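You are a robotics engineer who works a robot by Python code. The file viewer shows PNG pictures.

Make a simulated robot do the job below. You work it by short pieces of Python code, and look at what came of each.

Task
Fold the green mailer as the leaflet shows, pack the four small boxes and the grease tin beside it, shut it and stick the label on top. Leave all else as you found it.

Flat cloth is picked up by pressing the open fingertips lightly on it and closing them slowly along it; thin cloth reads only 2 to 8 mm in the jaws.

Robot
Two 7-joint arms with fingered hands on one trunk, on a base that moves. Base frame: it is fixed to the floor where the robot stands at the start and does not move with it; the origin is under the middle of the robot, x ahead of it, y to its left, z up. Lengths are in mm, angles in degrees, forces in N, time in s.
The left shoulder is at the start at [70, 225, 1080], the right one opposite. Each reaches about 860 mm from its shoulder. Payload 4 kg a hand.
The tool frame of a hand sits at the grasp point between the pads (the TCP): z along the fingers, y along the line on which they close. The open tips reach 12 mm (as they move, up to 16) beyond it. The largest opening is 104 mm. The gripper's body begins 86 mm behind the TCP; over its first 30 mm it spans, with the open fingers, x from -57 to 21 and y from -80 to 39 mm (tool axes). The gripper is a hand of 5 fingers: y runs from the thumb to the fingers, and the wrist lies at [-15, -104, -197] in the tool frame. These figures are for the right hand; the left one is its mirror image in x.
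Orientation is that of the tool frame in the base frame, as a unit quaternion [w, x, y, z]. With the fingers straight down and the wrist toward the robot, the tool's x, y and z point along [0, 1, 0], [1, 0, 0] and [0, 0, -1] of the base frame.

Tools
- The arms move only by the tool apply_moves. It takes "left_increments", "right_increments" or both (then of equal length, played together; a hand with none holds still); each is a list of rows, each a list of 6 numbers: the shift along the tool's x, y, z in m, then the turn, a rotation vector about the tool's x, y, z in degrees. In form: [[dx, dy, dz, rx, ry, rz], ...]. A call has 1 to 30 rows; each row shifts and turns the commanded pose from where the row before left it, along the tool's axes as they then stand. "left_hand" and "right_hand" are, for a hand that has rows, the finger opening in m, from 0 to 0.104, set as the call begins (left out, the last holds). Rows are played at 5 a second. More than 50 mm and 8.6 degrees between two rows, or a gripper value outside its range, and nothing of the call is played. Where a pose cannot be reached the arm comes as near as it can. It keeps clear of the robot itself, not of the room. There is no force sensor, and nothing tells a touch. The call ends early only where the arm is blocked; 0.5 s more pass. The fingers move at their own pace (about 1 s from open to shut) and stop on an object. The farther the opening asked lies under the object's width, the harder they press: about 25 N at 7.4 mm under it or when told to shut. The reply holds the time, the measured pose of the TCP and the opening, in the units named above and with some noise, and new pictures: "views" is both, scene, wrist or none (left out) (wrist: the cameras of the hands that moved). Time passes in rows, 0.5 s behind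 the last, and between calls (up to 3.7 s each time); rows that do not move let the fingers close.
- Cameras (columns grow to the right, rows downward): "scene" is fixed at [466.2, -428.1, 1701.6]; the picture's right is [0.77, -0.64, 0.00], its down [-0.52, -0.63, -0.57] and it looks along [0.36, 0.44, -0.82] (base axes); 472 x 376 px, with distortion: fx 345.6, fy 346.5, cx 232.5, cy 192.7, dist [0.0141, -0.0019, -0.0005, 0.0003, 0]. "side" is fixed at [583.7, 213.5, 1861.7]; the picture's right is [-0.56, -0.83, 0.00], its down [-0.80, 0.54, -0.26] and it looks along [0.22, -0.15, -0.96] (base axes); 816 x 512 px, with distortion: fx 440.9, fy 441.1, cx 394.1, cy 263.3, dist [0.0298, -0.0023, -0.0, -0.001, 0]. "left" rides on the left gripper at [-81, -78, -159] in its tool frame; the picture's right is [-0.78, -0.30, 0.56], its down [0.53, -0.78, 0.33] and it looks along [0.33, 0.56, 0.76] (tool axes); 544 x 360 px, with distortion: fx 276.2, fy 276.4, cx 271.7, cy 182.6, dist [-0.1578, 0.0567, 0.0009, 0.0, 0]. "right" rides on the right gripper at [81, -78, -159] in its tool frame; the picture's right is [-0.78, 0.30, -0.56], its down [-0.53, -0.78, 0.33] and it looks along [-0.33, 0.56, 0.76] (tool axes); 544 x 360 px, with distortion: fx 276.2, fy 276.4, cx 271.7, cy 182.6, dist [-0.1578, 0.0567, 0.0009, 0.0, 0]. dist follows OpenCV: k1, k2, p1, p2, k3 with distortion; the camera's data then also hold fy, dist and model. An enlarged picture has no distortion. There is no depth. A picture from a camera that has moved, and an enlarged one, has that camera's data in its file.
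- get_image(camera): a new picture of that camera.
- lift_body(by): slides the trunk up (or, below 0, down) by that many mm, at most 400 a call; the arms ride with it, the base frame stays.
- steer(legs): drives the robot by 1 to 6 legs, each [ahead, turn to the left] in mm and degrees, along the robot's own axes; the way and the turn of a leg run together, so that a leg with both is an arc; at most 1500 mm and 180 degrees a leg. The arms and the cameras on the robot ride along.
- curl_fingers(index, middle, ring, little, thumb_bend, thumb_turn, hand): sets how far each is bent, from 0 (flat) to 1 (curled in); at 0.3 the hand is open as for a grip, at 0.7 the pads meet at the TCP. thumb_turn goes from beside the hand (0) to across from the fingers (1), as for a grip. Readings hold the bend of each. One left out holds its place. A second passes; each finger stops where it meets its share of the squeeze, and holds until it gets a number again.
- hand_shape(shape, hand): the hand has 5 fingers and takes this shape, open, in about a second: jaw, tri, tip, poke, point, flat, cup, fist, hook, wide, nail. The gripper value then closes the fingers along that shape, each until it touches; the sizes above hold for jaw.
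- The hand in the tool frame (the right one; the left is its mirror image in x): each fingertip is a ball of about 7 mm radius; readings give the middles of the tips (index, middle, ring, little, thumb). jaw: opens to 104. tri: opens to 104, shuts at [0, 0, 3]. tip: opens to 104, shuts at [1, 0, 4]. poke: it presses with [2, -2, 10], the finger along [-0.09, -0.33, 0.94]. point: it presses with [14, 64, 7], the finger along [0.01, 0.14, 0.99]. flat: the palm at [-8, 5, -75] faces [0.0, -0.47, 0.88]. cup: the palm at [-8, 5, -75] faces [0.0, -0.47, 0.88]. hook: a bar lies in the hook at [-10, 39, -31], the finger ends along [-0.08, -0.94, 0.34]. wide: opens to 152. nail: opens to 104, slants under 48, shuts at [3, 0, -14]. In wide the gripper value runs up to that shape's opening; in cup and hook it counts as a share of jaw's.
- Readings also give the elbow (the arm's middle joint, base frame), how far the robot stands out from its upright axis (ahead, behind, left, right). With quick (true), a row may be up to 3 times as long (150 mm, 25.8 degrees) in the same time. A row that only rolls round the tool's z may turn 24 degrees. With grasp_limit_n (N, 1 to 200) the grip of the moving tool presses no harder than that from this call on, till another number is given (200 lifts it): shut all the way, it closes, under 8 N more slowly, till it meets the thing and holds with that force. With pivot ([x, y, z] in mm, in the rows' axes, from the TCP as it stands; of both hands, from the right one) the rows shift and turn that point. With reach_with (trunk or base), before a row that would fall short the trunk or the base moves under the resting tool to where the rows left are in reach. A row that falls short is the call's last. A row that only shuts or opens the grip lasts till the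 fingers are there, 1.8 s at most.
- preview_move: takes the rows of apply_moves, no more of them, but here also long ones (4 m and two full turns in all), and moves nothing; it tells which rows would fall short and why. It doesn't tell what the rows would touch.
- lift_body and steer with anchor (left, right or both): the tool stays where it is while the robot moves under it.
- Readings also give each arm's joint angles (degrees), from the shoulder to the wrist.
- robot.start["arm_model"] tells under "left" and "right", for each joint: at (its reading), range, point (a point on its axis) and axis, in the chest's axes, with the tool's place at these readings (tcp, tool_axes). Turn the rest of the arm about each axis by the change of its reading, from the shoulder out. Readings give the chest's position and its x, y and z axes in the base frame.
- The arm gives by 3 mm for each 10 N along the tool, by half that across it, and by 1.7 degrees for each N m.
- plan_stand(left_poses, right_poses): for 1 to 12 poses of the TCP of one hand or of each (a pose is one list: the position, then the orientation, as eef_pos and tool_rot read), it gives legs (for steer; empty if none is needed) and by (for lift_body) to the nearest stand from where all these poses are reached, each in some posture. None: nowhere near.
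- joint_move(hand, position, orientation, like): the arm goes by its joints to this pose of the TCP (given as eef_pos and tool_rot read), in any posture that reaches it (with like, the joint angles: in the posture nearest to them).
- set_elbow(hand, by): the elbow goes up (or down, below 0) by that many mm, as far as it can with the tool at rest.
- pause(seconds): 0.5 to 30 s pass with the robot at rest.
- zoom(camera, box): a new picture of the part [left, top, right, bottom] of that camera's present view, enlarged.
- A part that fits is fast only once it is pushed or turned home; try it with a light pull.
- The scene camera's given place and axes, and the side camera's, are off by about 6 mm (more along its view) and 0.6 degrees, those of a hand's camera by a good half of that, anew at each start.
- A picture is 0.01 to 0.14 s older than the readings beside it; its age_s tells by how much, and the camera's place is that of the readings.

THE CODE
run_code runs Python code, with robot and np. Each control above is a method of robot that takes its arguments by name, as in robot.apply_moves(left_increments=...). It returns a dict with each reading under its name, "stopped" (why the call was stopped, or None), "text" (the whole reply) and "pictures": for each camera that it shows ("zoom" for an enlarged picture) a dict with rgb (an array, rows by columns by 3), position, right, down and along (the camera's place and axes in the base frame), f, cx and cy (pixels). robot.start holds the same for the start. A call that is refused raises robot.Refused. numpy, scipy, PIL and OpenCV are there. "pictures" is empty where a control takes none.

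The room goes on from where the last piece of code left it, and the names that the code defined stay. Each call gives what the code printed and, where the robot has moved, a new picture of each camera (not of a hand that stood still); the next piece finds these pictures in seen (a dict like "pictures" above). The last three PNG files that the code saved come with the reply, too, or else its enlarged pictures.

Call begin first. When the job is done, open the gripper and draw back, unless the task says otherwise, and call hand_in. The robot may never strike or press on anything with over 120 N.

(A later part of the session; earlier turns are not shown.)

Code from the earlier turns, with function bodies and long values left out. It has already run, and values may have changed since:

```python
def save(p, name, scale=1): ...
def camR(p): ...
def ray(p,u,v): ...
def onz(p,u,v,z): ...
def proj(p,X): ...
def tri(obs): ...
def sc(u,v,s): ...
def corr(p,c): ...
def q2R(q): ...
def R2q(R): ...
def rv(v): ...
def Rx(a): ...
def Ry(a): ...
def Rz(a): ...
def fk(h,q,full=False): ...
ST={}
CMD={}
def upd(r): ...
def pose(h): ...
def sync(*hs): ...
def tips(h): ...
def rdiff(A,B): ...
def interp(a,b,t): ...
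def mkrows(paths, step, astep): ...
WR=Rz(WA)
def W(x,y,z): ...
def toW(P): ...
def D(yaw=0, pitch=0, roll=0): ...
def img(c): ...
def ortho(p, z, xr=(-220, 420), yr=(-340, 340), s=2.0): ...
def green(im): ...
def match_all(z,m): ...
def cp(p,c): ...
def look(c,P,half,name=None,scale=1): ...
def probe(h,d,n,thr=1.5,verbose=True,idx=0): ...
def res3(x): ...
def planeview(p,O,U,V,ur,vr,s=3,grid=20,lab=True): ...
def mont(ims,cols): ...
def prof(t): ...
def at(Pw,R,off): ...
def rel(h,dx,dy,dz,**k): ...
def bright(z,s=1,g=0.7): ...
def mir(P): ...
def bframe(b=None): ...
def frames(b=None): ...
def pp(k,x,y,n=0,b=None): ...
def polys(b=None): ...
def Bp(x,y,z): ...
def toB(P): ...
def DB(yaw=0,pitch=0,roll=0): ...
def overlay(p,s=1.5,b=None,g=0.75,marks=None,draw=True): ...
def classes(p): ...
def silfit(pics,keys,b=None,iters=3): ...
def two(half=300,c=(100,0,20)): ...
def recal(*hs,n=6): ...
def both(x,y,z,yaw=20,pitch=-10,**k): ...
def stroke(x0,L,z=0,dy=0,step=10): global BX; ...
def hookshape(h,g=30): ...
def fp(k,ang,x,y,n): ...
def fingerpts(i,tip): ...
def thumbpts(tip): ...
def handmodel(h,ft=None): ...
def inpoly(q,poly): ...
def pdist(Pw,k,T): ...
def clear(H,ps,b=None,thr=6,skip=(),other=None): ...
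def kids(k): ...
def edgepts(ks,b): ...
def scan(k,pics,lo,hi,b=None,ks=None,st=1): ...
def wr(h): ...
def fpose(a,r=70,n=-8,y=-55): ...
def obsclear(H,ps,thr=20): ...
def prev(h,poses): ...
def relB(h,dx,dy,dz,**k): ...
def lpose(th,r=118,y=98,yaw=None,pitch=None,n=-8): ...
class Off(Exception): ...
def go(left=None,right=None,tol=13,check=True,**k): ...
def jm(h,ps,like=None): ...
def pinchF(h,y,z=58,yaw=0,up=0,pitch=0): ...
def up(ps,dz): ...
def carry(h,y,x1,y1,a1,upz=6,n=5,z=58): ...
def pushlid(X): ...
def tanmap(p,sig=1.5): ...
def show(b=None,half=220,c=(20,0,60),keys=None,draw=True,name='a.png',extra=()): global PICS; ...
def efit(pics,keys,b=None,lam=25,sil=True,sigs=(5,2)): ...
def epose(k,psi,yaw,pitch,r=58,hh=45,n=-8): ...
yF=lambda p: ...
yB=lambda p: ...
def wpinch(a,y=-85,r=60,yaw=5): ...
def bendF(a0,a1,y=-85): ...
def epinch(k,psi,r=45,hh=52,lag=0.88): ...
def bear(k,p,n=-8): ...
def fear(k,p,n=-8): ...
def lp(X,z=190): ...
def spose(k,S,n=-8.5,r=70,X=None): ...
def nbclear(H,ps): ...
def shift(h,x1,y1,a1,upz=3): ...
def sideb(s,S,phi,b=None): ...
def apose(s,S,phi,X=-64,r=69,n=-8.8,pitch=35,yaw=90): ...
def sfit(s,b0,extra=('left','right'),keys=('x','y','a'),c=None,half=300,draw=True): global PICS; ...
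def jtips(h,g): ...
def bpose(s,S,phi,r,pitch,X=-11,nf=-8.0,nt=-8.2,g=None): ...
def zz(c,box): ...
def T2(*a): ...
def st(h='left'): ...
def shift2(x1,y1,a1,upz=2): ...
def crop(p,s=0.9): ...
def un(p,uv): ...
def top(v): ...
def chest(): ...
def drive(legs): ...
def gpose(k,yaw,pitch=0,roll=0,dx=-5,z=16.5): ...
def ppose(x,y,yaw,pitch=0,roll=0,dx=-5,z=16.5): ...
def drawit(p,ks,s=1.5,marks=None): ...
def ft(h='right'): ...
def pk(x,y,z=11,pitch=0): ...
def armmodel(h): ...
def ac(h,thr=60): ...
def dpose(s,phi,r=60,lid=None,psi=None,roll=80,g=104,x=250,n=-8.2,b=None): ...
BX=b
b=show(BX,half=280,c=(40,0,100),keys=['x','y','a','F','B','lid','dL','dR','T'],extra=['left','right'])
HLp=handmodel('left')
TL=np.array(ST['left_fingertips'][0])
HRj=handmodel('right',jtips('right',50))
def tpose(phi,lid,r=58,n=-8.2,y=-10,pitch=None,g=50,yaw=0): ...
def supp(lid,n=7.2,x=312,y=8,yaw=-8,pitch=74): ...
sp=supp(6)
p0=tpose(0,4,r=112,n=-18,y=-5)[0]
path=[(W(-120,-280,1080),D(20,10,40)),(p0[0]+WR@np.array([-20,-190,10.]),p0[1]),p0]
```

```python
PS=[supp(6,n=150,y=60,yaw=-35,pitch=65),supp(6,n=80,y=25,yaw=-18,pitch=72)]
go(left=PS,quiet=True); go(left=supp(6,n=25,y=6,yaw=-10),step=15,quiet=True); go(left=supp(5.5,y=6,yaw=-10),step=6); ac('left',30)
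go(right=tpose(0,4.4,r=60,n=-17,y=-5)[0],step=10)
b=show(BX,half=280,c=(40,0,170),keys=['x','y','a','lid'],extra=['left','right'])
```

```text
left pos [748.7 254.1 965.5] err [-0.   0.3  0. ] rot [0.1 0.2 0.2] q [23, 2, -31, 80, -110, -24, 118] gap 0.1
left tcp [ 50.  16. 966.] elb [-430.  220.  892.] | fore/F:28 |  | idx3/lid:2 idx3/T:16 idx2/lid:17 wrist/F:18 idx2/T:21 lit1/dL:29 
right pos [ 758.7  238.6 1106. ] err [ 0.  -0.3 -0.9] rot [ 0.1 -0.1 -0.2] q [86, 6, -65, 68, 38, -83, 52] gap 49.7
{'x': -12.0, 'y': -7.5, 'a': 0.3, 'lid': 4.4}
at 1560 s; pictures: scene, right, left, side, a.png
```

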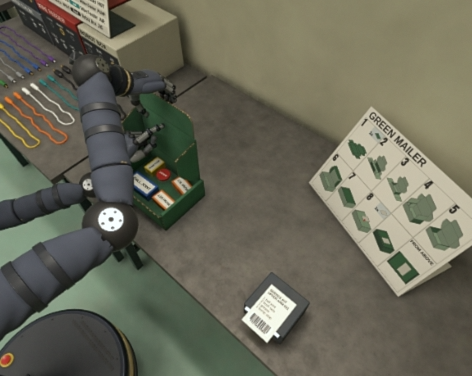

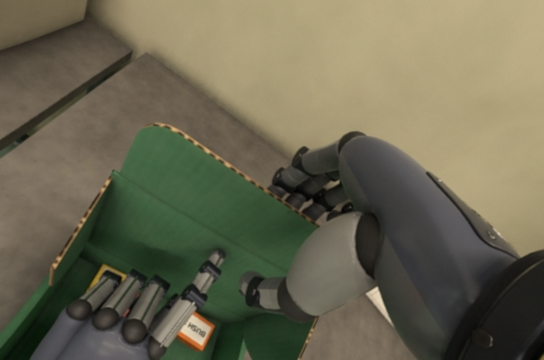

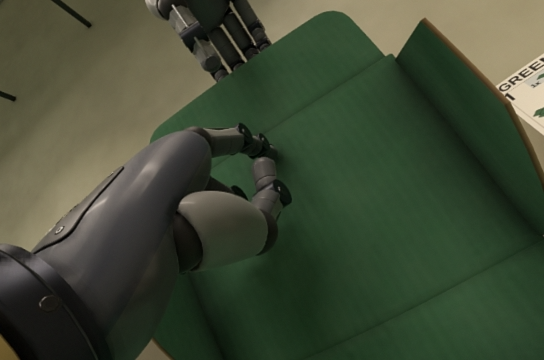

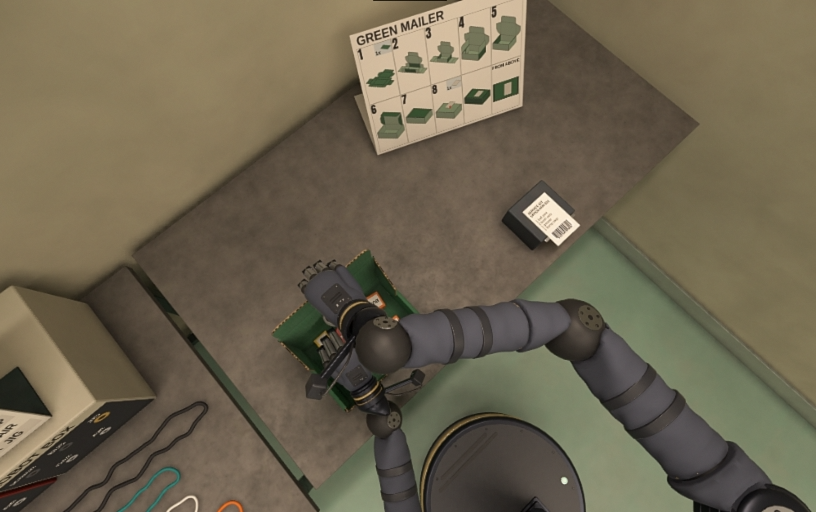

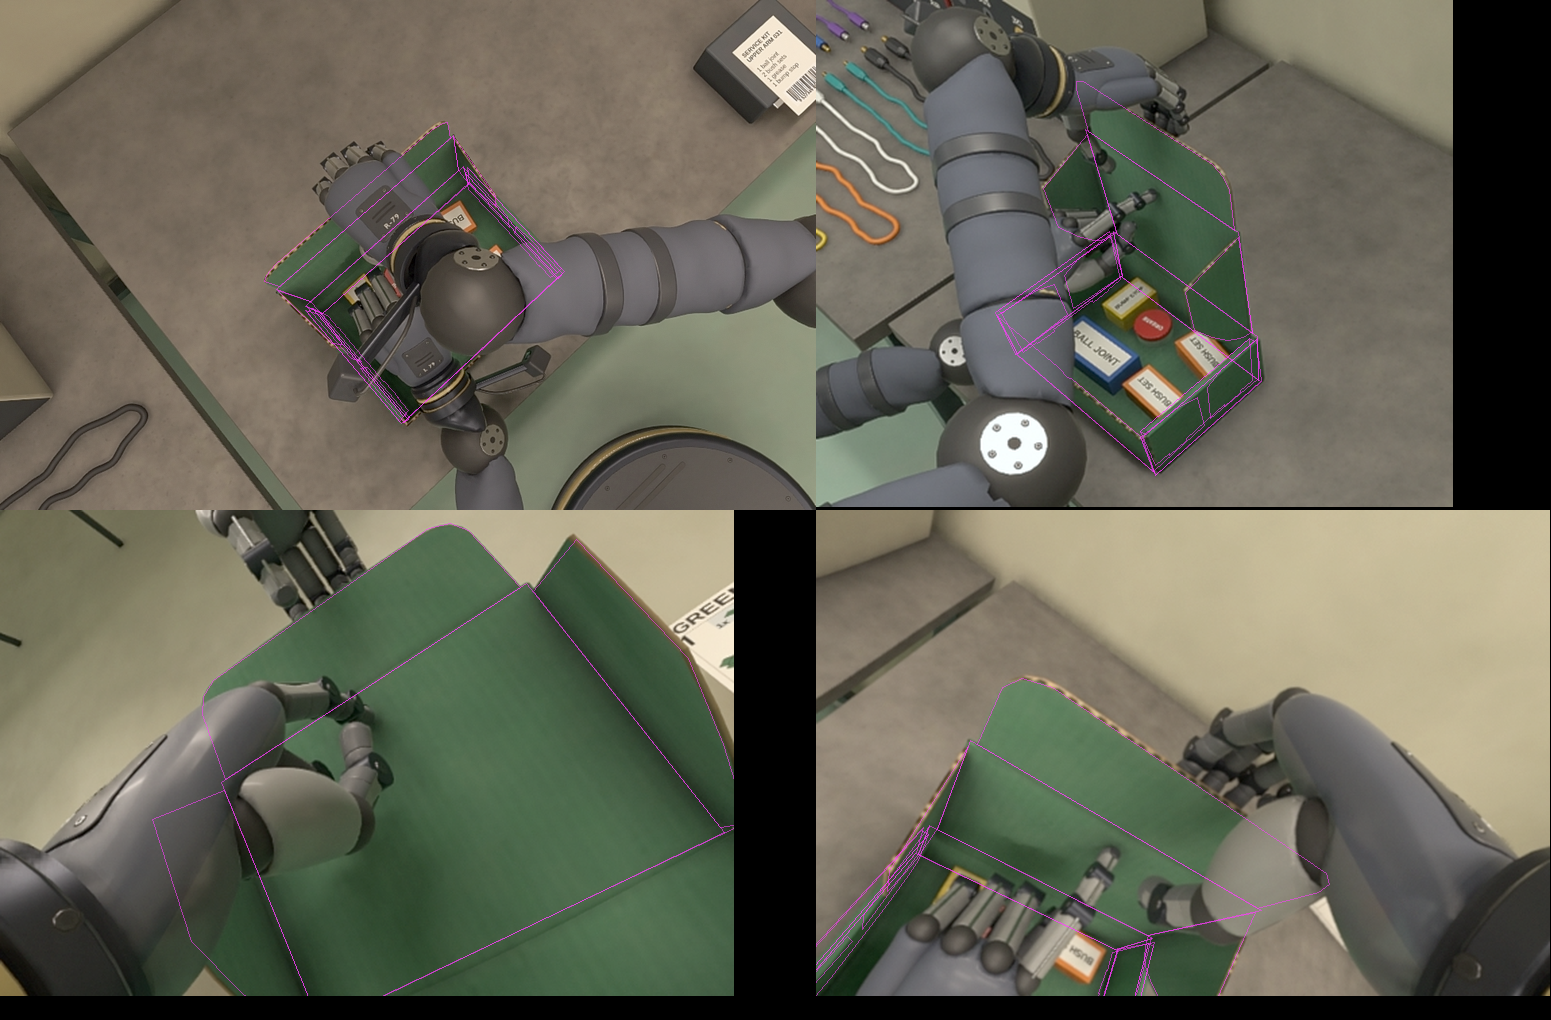

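```python
go(right=[tpose(ph,5.8,r=58,y=-5)[0] for ph in (0,15,30,45)],step=6,astep=3)
b=show(dict(BX,lid=6,T=45),half=280,c=(40,0,170),keys=['x','y','a','lid','T'],extra=['left','right']); ft('left'); st('left')
```

```text
right pos [ 702.   228.2 1089.4] err [-0.4 -1.5 -0.6] rot [-0.   0.1  0.2] q [81, 12, -66, 88, 33, -90, 62] gap 50.2
{'x': 14.2, 'y': -5.5, 'a': -2.6, 'lid': 15.8, 'T': 29.6}
96.2 [[-14.3, 61.6, 0.9], [8.6, -7.0, -58.1], [25.0, -8.0, -61.7], [-17.9, 30.6, -27.5]]
[-2.  -0.1 -1.5] 96.2 [[4.5, 219.9], [41.1, 170.1], [57.9, 170.2], [7.6, 197.7]]
at 1563 s; pictures: scene, right, left, side, a.png
```

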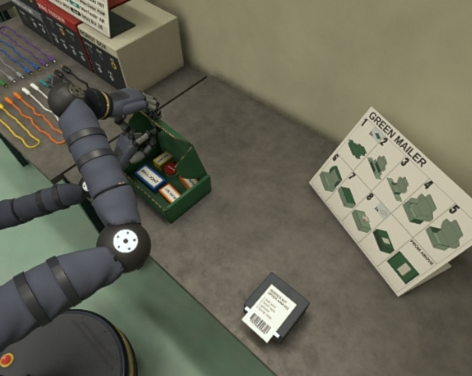

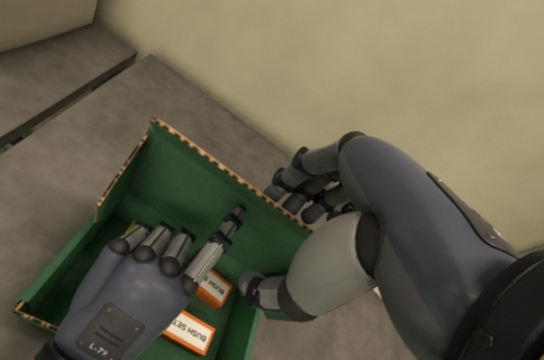

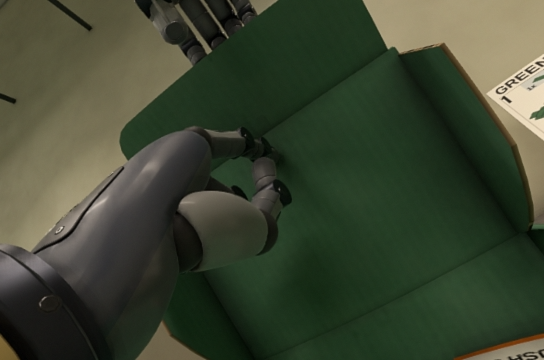

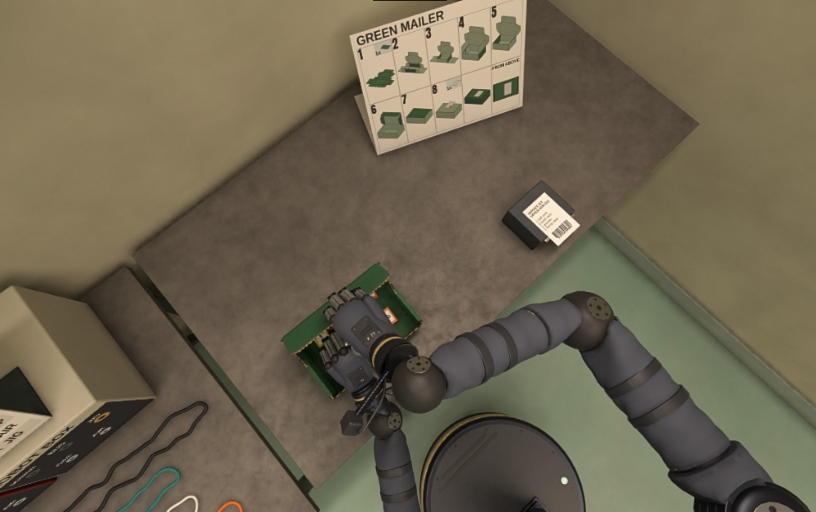

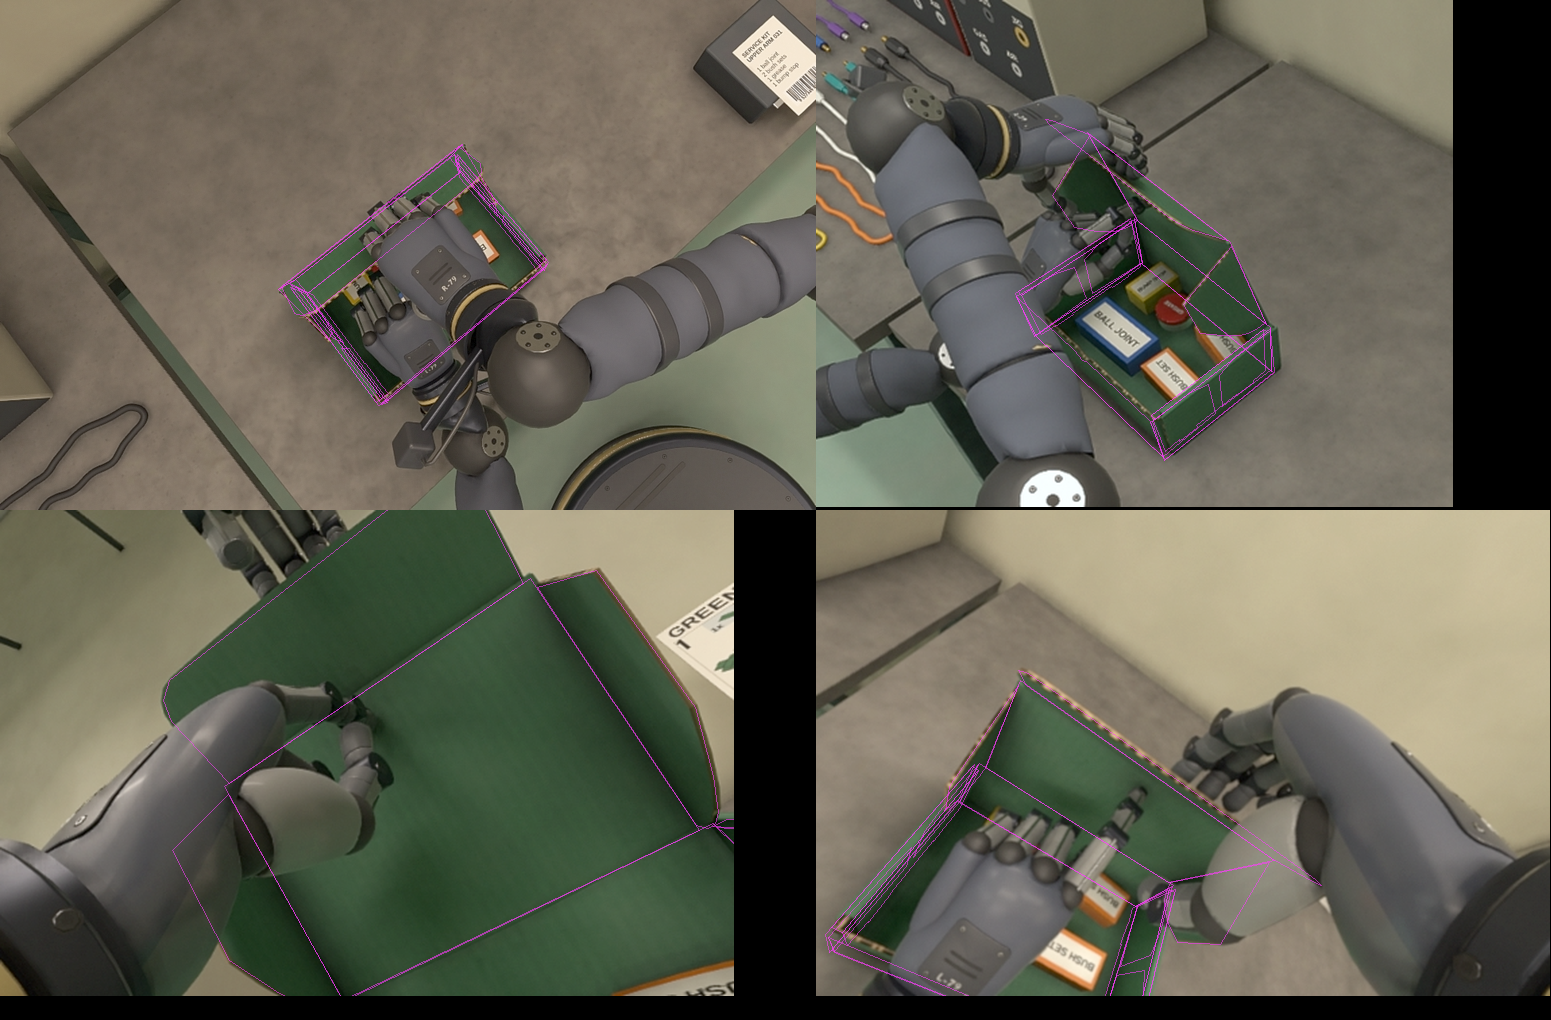

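```python
b=efit(PICS,['x','y','a','B','lid','T','dL','dR'],dict(b,B=84.5,lid=18)); BX=dict(b)
def inpanel(k,P,b=None):
    t,R=frames(b or BX)[k]; return (R.T@(P-t)).round(1)
print('support',inpanel('lid',tips('left')[0]),'push',inpanel('T',tips('right')[1]))
HLp=handmodel('left')
ld=BX['lid']; yp=inpanel('T',tips('right')[1])[1]
for ph in (40,52): print(clear(HRj,tpose(ph,ld,r=58,y=yp,pitch=16)[0],dict(BX,T=ph),thr=3,other=(HLp,pose('left'))),clear(HLp,pose('left'),dict(BX,T=ph),thr=12))
go(right=[tpose(ph,ld,r=58,y=yp,pitch=16)[0] for ph in (40,52)],step=5,astep=3)
b=show(dict(BX,T=48),half=280,c=(20,0,150),keys=['x','y','a','B','lid','T'],extra=['left','right']); ft('left')
print('support',inpanel('lid',tips('left')[0],b),'push',inpanel('T',tips('right')[1],b))
```

```text
{'x': 19.1, 'y': -5.8, 'a': -2.9, 'B': 89.0, 'lid': 13.7, 'T': 28.5, 'dL': 92.1, 'dR': 95.5}
support [309.9   6.1  10.8] push [390.5  -6.4  -4.9]
idx3/T:-0 mid3/T:-0 idx3/lid:4
idx3/T:-0 mid3/T:-0 idx3/lid:4
right pos [ 691.   229.1 1072.8] err [ 1.  -0.5  1.1] rot [-0.5  0.2 -0. ] q [78, 12, -68, 92, 27, -93, 68] gap 49.7
{'x': 21.6, 'y': -6.7, 'a': -2.4, 'B': 90.5, 'lid': 11.8, 'T': 49.2}
96.2 [[-13.4, 62.2, 0.2], [8.6, -7.0, -58.1], [25.0, -8.0, -61.7], [-17.9, 30.6, -27.5]]
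support [309.7   8.7  11.7] push [389.3  -5.7  -5.9]
at 1564 s; pictures: scene, right, left, side, a.png
```

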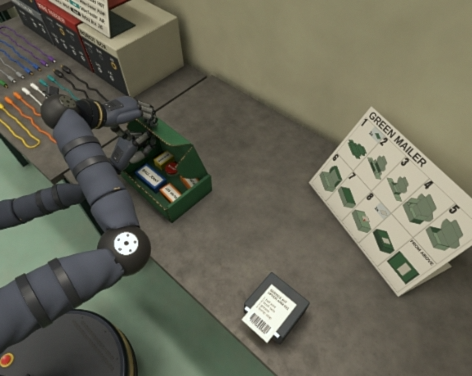

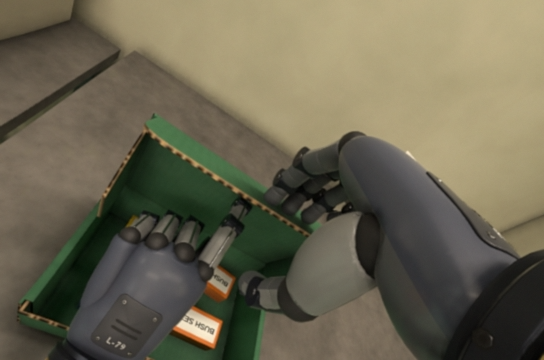

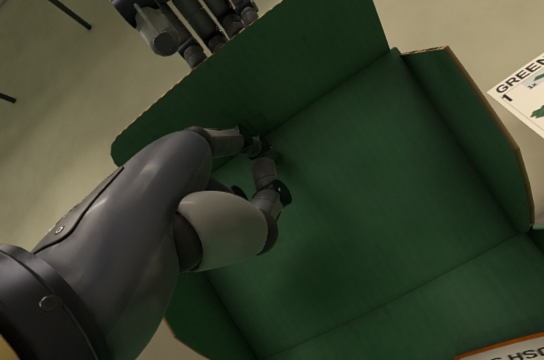

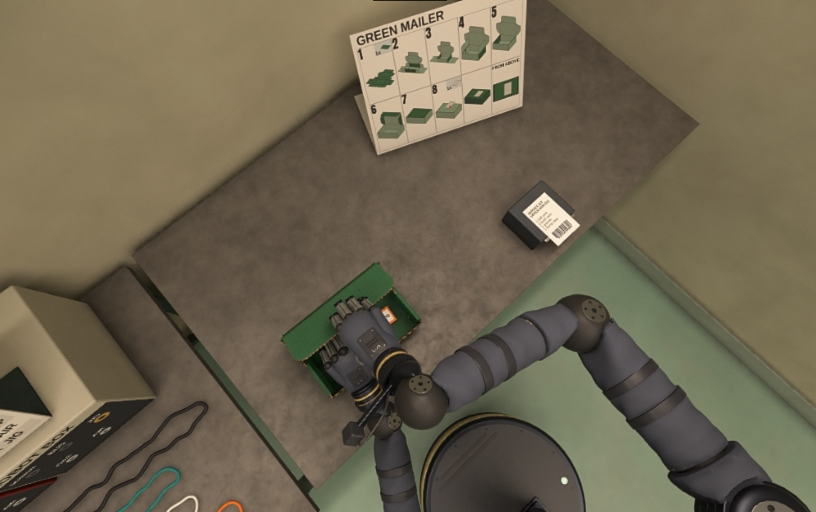

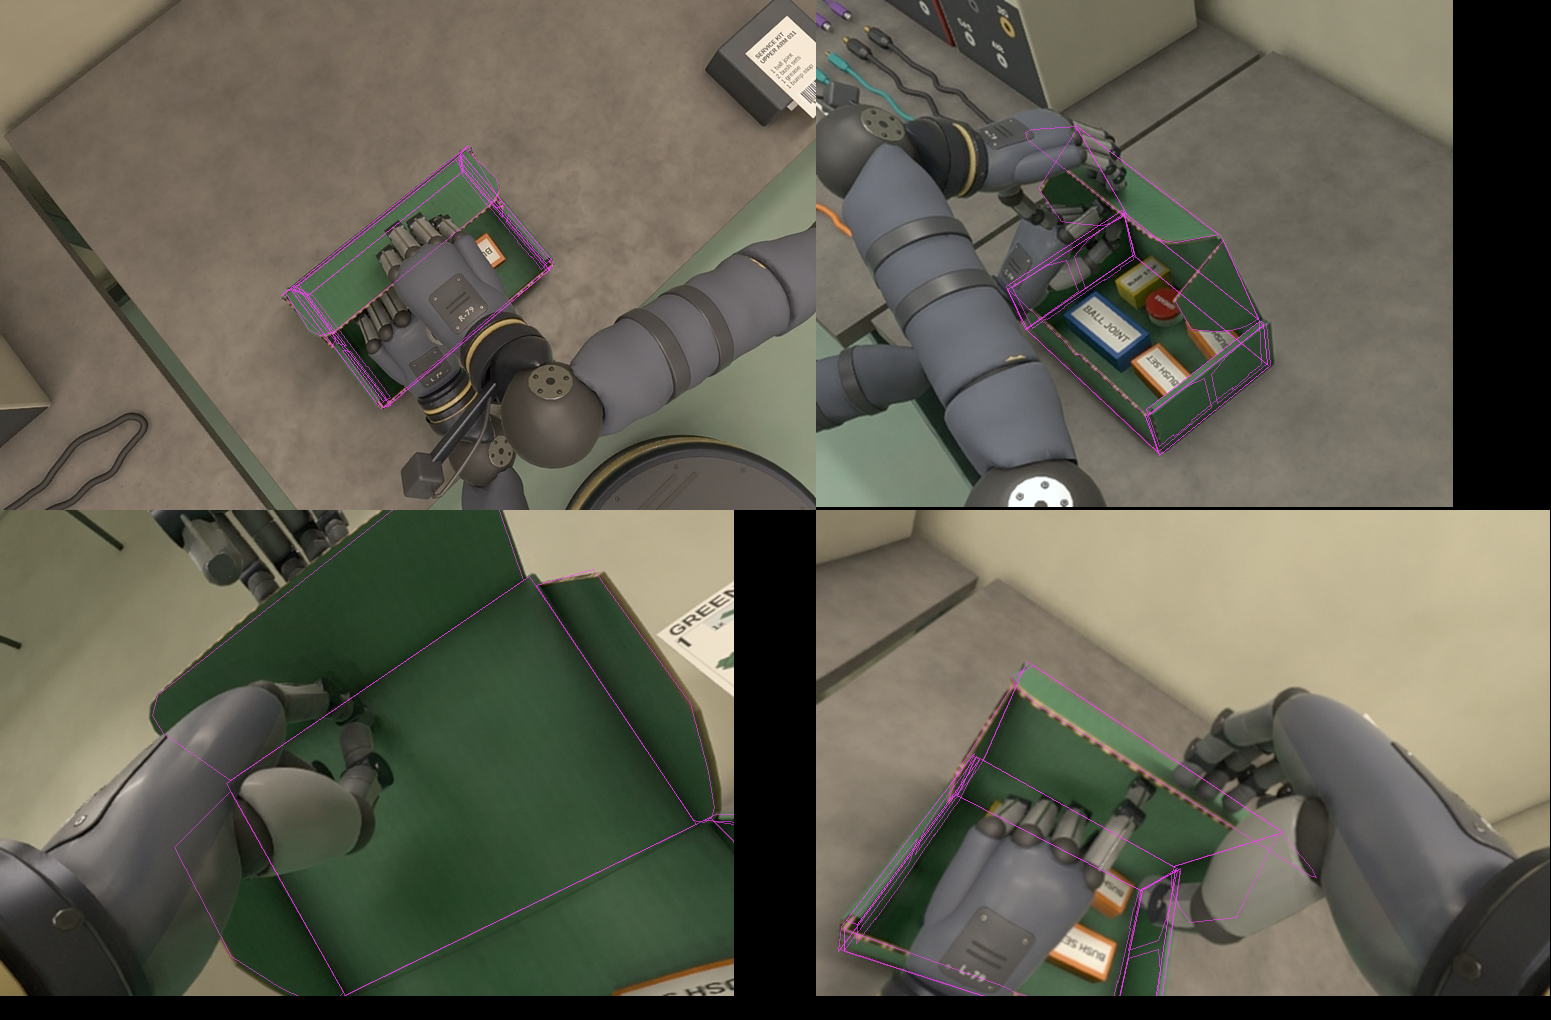

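```python
BX=dict(b); BX['x']-=3.5
print('support',inpanel('lid',tips('left')[0]),'push',inpanel('T',tips('right')[1]))
ld=BX['lid']
for ph in (60,70): print(clear(HRj,tpose(ph,ld,r=59,y=yp,pitch=18)[0],dict(BX,T=ph),thr=3,other=(HLp,pose('left'))),'|',clear(HLp,pose('left'),dict(BX,T=ph),thr=14))
go(right=[tpose(ph,ld,r=59,y=yp,pitch=18)[0] for ph in (60,70)],step=5,astep=3)
b=show(dict(BX,T=68),half=280,c=(20,0,150),keys=['x','y','a','B','lid','T'],extra=['left','right']); ft('left')
print('support',inpanel('lid',tips('left')[0],b),'push',inpanel('T',tips('right')[1],b))
```

```text
support [309.    8.9   8.3] push [386.2  -5.5  -7.6]
idx3/T:-0 mid3/T:-0 | idx3/lid:1 idx2/T:14 idx3/T:14
idx3/T:-0 mid3/T:-0 idx3/other:idx1:18 | idx3/lid:1 idx2/T:11 idx3/T:11 idx1/T:11
right pos [ 678.9  226.3 1057.1] err [-1.  -1.   2.4] rot [-0.3 -0.1  0.2] q [76, 14, -70, 97, 24, -93, 70] gap 48.9
{'x': 22.2, 'y': -6.5, 'a': -2.6, 'B': 91.6, 'lid': 10.3, 'T': 68.6}
0.0 [[-14.4, 64.6, -0.1], [8.6, -7.0, -58.1], [25.0, -8.0, -61.7], [-17.9, 30.6, -27.5]]
support [313.3   7.8  10.6] push [392.6  -7.5  -8.6]
at 1566 s; pictures: scene, right, left, side, a.png
```

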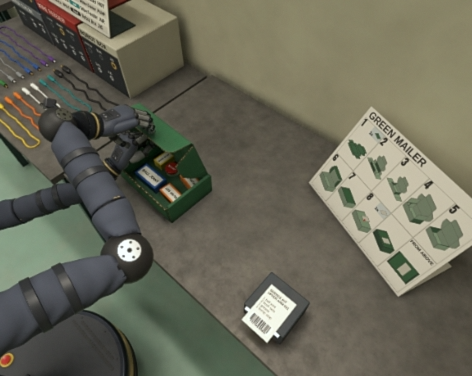

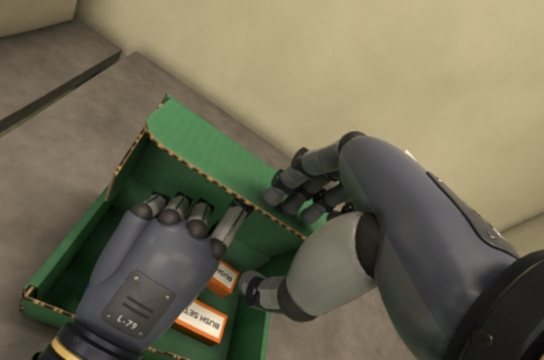

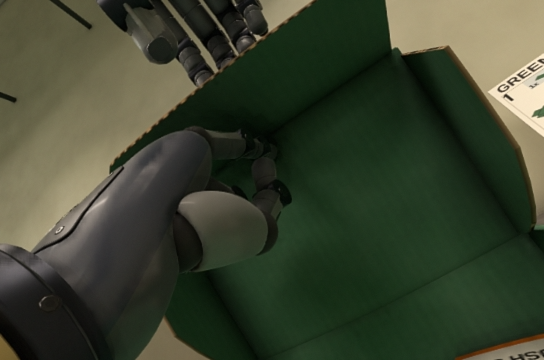

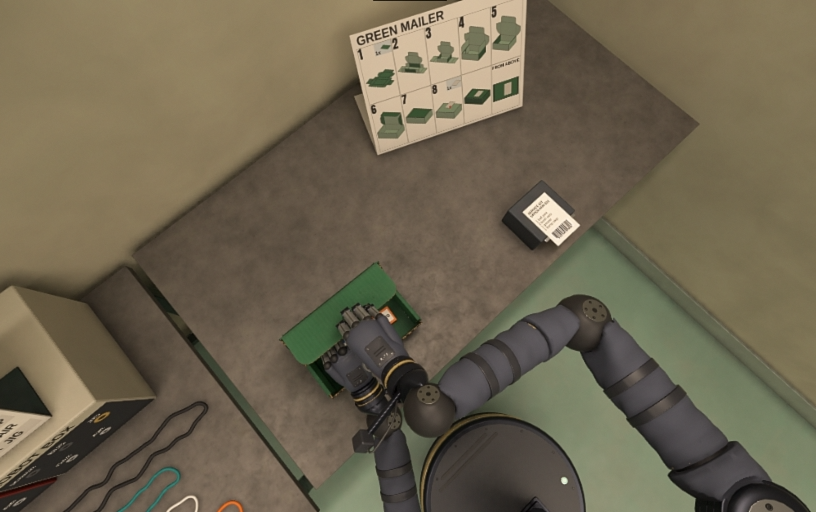

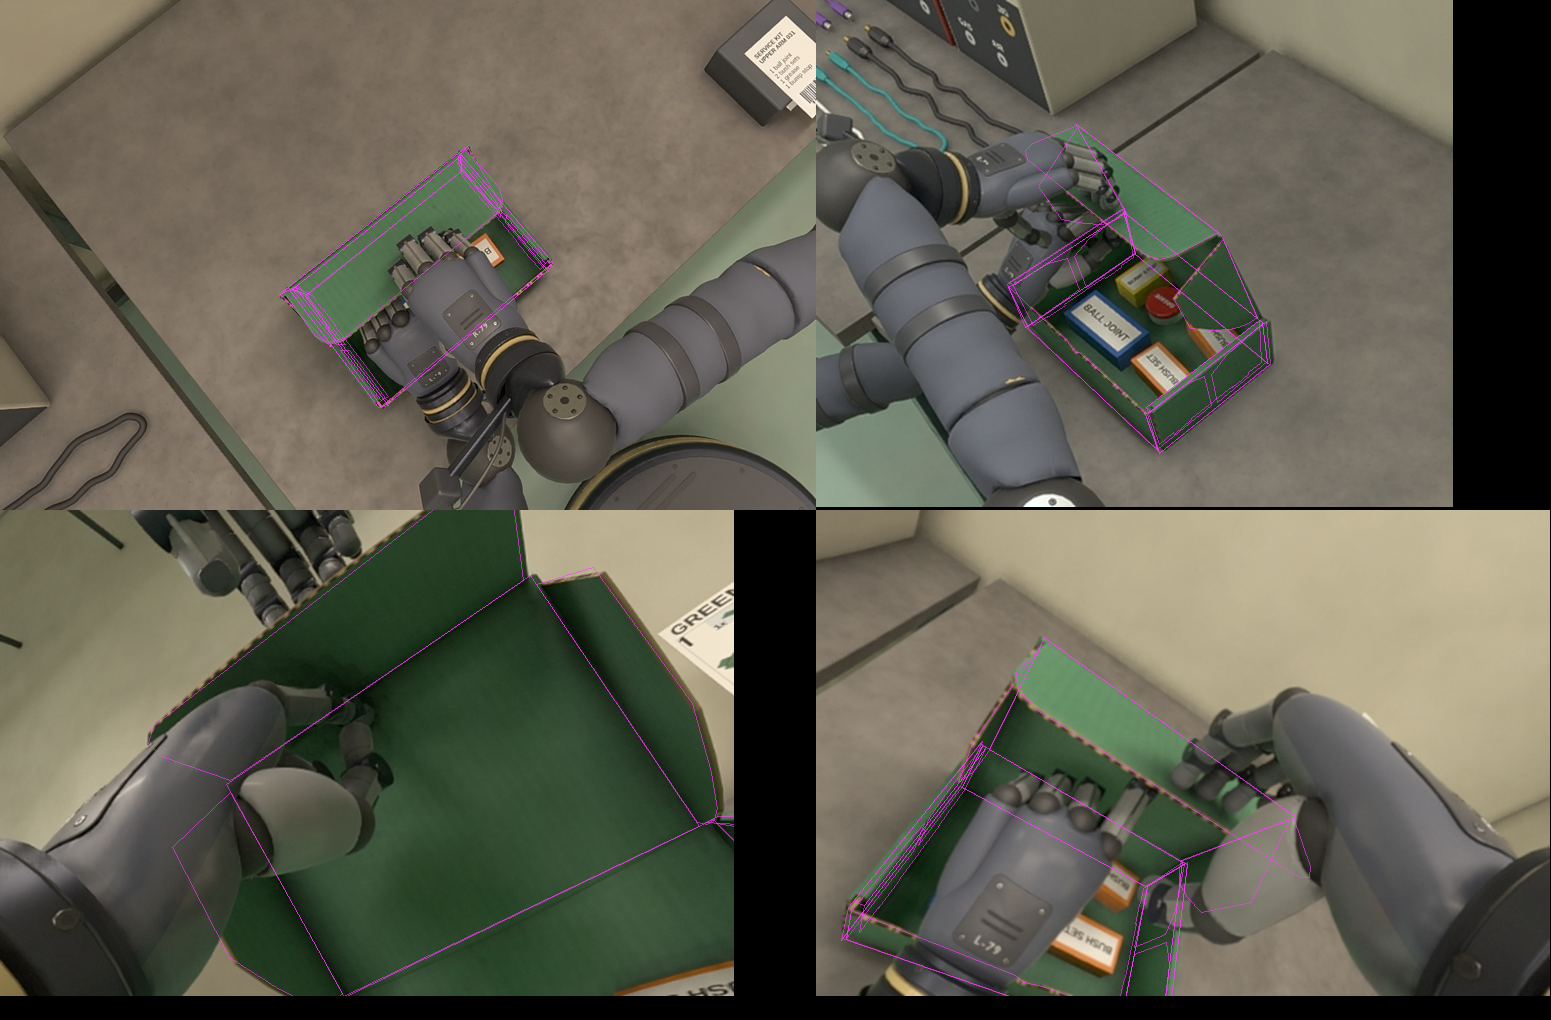

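```python
BX=dict(b); BX.update(x=20,B=87.5,lid=14.8)
p,R=CMD['left']
go(left=(p+WR@np.array([-14,0,-3.]),R),step=3,quiet=True)
go(left=(p+WR@np.array([-50,8,-8.]),R),step=8,quiet=True)
go(left=[(PS[1][0]+WR@np.array([-15,5,-8.]),PS[1][1]),(PS[0][0]+WR@np.array([-10,40,-10.]),PS[0][1])],step=15,quiet=True); ac('left',30)
go(left=(W(-170,220,980),D(-50,45)),quiet=True)
b=show(dict(BX,T=68),half=280,c=(20,0,150),keys=['x','y','a','lid','T'],extra=['left','right'])
print('push',inpanel('T',tips('right')[1],b))
```

```text
left tcp [-105.  117.  954.] elb [-514.  453.  971.] |  |  |  
Traceback (most recent call last):
  File "code179", line 6, in <module>
    go(left=(W(-170,220,980),D(-50,45)),quiet=True)
    ~~^^^^^^^^^^^^^^^^^^^^^^^^^^^^^^^^^^^^^^^^^^^^^
  File "code59", line 13, in go
    if 'fall short' in t: raise Off('preview: '+t[:400])
                          ^^^^^^^^^^^^^^^^^^^^^^^^^^^^^^
Off: preview: left hand would fall short: row 1 (row 1: joint 7 at its end (1 is at the shoulder); short by 49.0 mm and 11.0 degrees; another posture of the arm reaches the last pose; with reach_with the robot looks for a place from which the rows are in reach)
left fingertips at the last pose, as now bent (base frame): [[526.0, 384.0, 1024.0], [473.0, 461.0, 1016.0], [481.0, 476.0, 1017.0], [486.0, 487.0, 1021
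at 1571 s; pictures: scene, left, side
```

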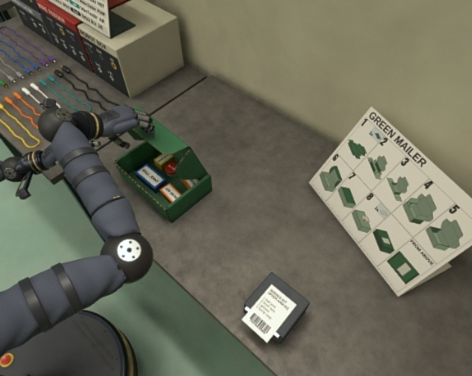

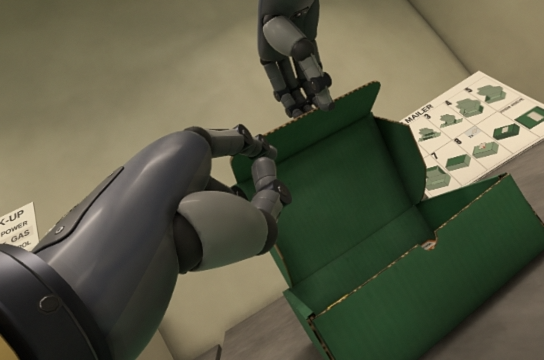

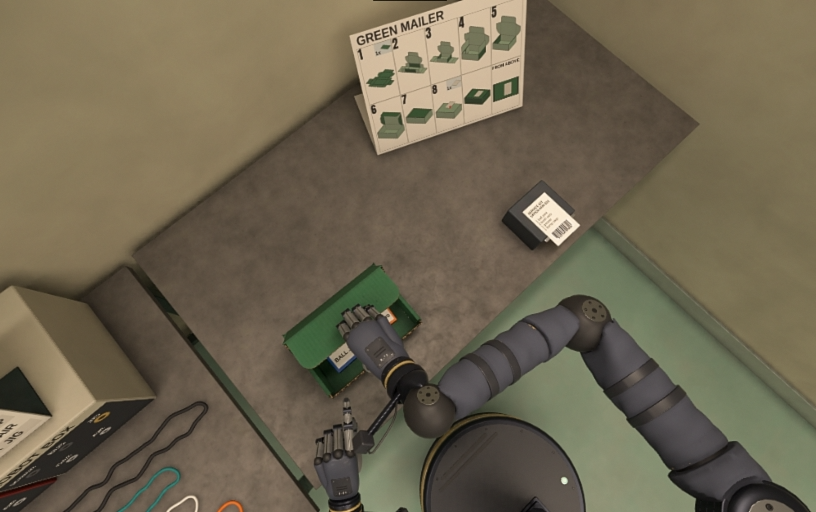

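```python
print(np.round(ST['left_joint angles']))
tg=(CMD['left'][0]+WR@np.array([10,150,20.]),CMD['left'][1]); print(prev('left',[tg]).split('\n')[0])
go(left=tg); ac('left')
b=show(dict(BX,T=68),half=280,c=(20,0,150),keys=['x','y','a','lid','T'],extra=['left','right'])
print('push',inpanel('T',tips('right')[1],b))
```

```text
[  11.   48.  -39.  113. -104.  -16.  147.]
left hand would fall short: row 1 (row 1: joint 3, 7 at its end (1 is at the shoulder); short by 11.0 mm and 1.0 degrees; another posture of the arm reaches the last pose; with reach_with the robot looks for a place from which the rows are in reach)
Traceback (most recent call last):
  File "code180", line 3, in <module>
    go(left=tg); ac('left')
    ~~^^^^^^^^^
  File "code59", line 13, in go
    if 'fall short' in t: raise Off('preview: '+t[:400])
                          ^^^^^^^^^^^^^^^^^^^^^^^^^^^^^^
Off: preview: left hand would fall short: row 1 (row 1: joint 3, 7 at its end (1 is at the shoulder); short by 11.0 mm and 1.0 degrees; another posture of the arm reaches the last pose; with reach_with the robot looks for a place from which the rows are in reach)
left fingertips at the last pose, as now bent (base frame): [[586.0, 457.0, 1030.0], [522.0, 514.0, 991.0], [525.0, 530.0, 991.0], [526.0, 543.0, 993.
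at 1571 s; pictures: scene, side
```

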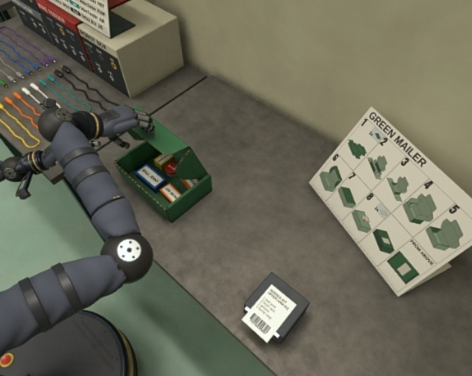

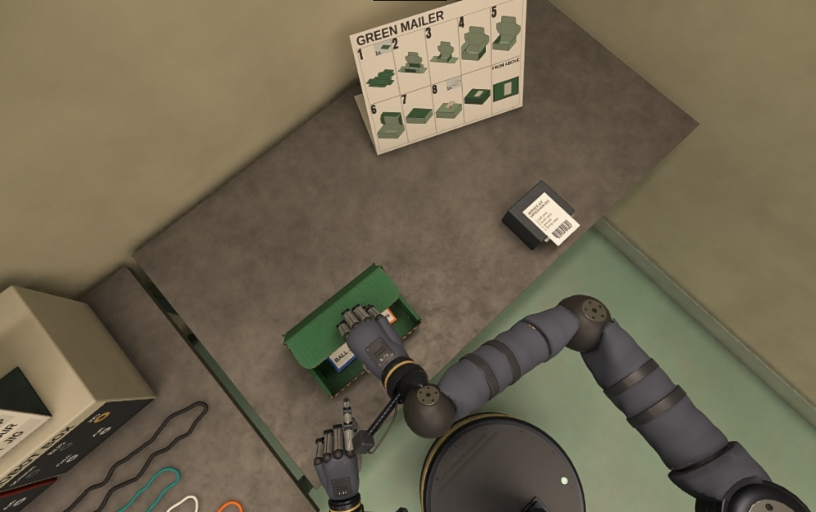

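```python
tg=(CMD['left'][0]+WR@np.array([10,105,0.]),D(-35,72)); print(prev('left',[tg]).split('\n')[0])
go(left=tg); ac('left')
b=show(dict(BX,T=68),half=280,c=(20,0,150),keys=['x','y','a','lid','T'],extra=['left','right'])
print('push',inpanel('T',tips('right')[1],b))
```

```text
every row is in reach
left pos [575.  438.  950.9] err [-0.1  1.  -2.1] rot [-0.1 -0.  -0.2] q [56, 67, -100, 100, -105, -56, 173] gap 96.2
left tcp [-95. 223. 951.] elb [-457.  514. 1103.] |  |  |  
{'x': 22.2, 'y': -6.8, 'a': -2.4, 'lid': 21.7, 'T': 56.2}
push [382.2  -6.   -9.7]
at 1574 s; pictures: scene, left, side, a.png
```

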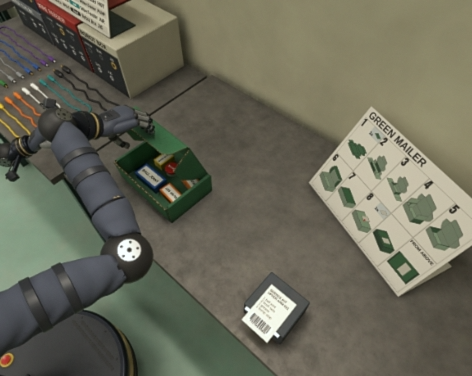

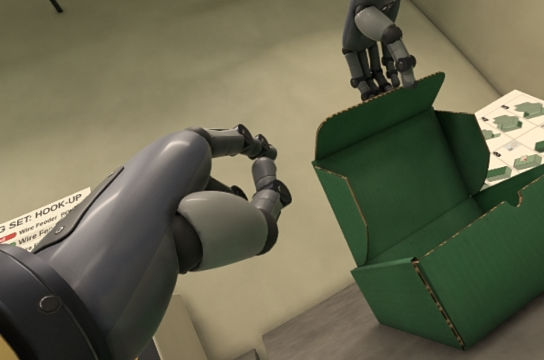

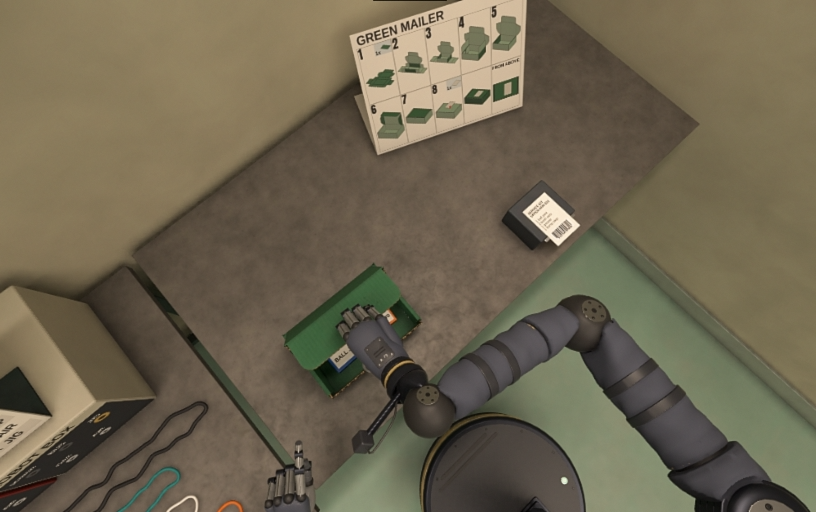

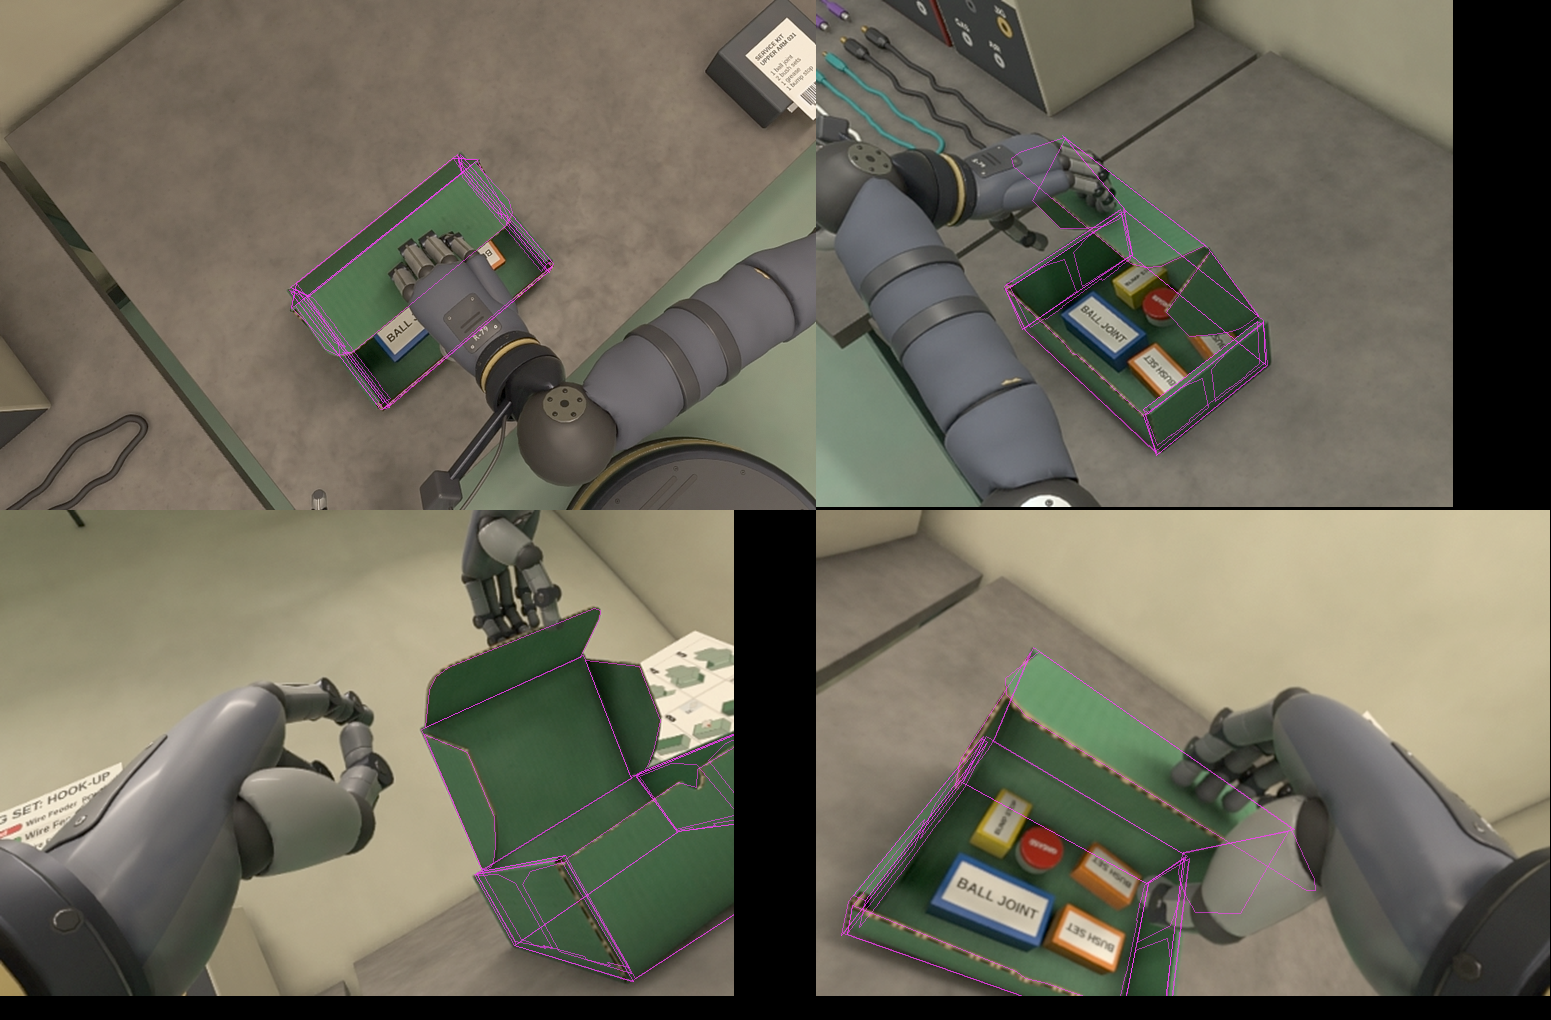

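```python
BX=dict(b)
go(right=[tpose(ph,ld_,r=53,y=-6,pitch=pt)[0] for ph,ld_,pt in ((66,21.5,18),(76,21,20),(86,20.5,23),(96,20,27))],step=7,astep=3)
b=show(dict(BX,T=92,lid=21),half=280,c=(20,0,150),keys=['x','y','a','lid','T'],extra=['left','right'])
print('push',inpanel('T',tips('right')[1],b))
```

```text
right pos [ 679.1  230.2 1018.3] err [-1.5  2.3  2.1] rot [-0.5 -0.1 -0. ] q [72, 16, -77, 101, 10, -89, 78] gap 49.9
{'x': 22.2, 'y': -6.0, 'a': -2.1, 'lid': 38.4, 'T': 109.9}
push [322.6  -5.8 -12.1]
at 1576 s; pictures: scene, right, side, a.png
```

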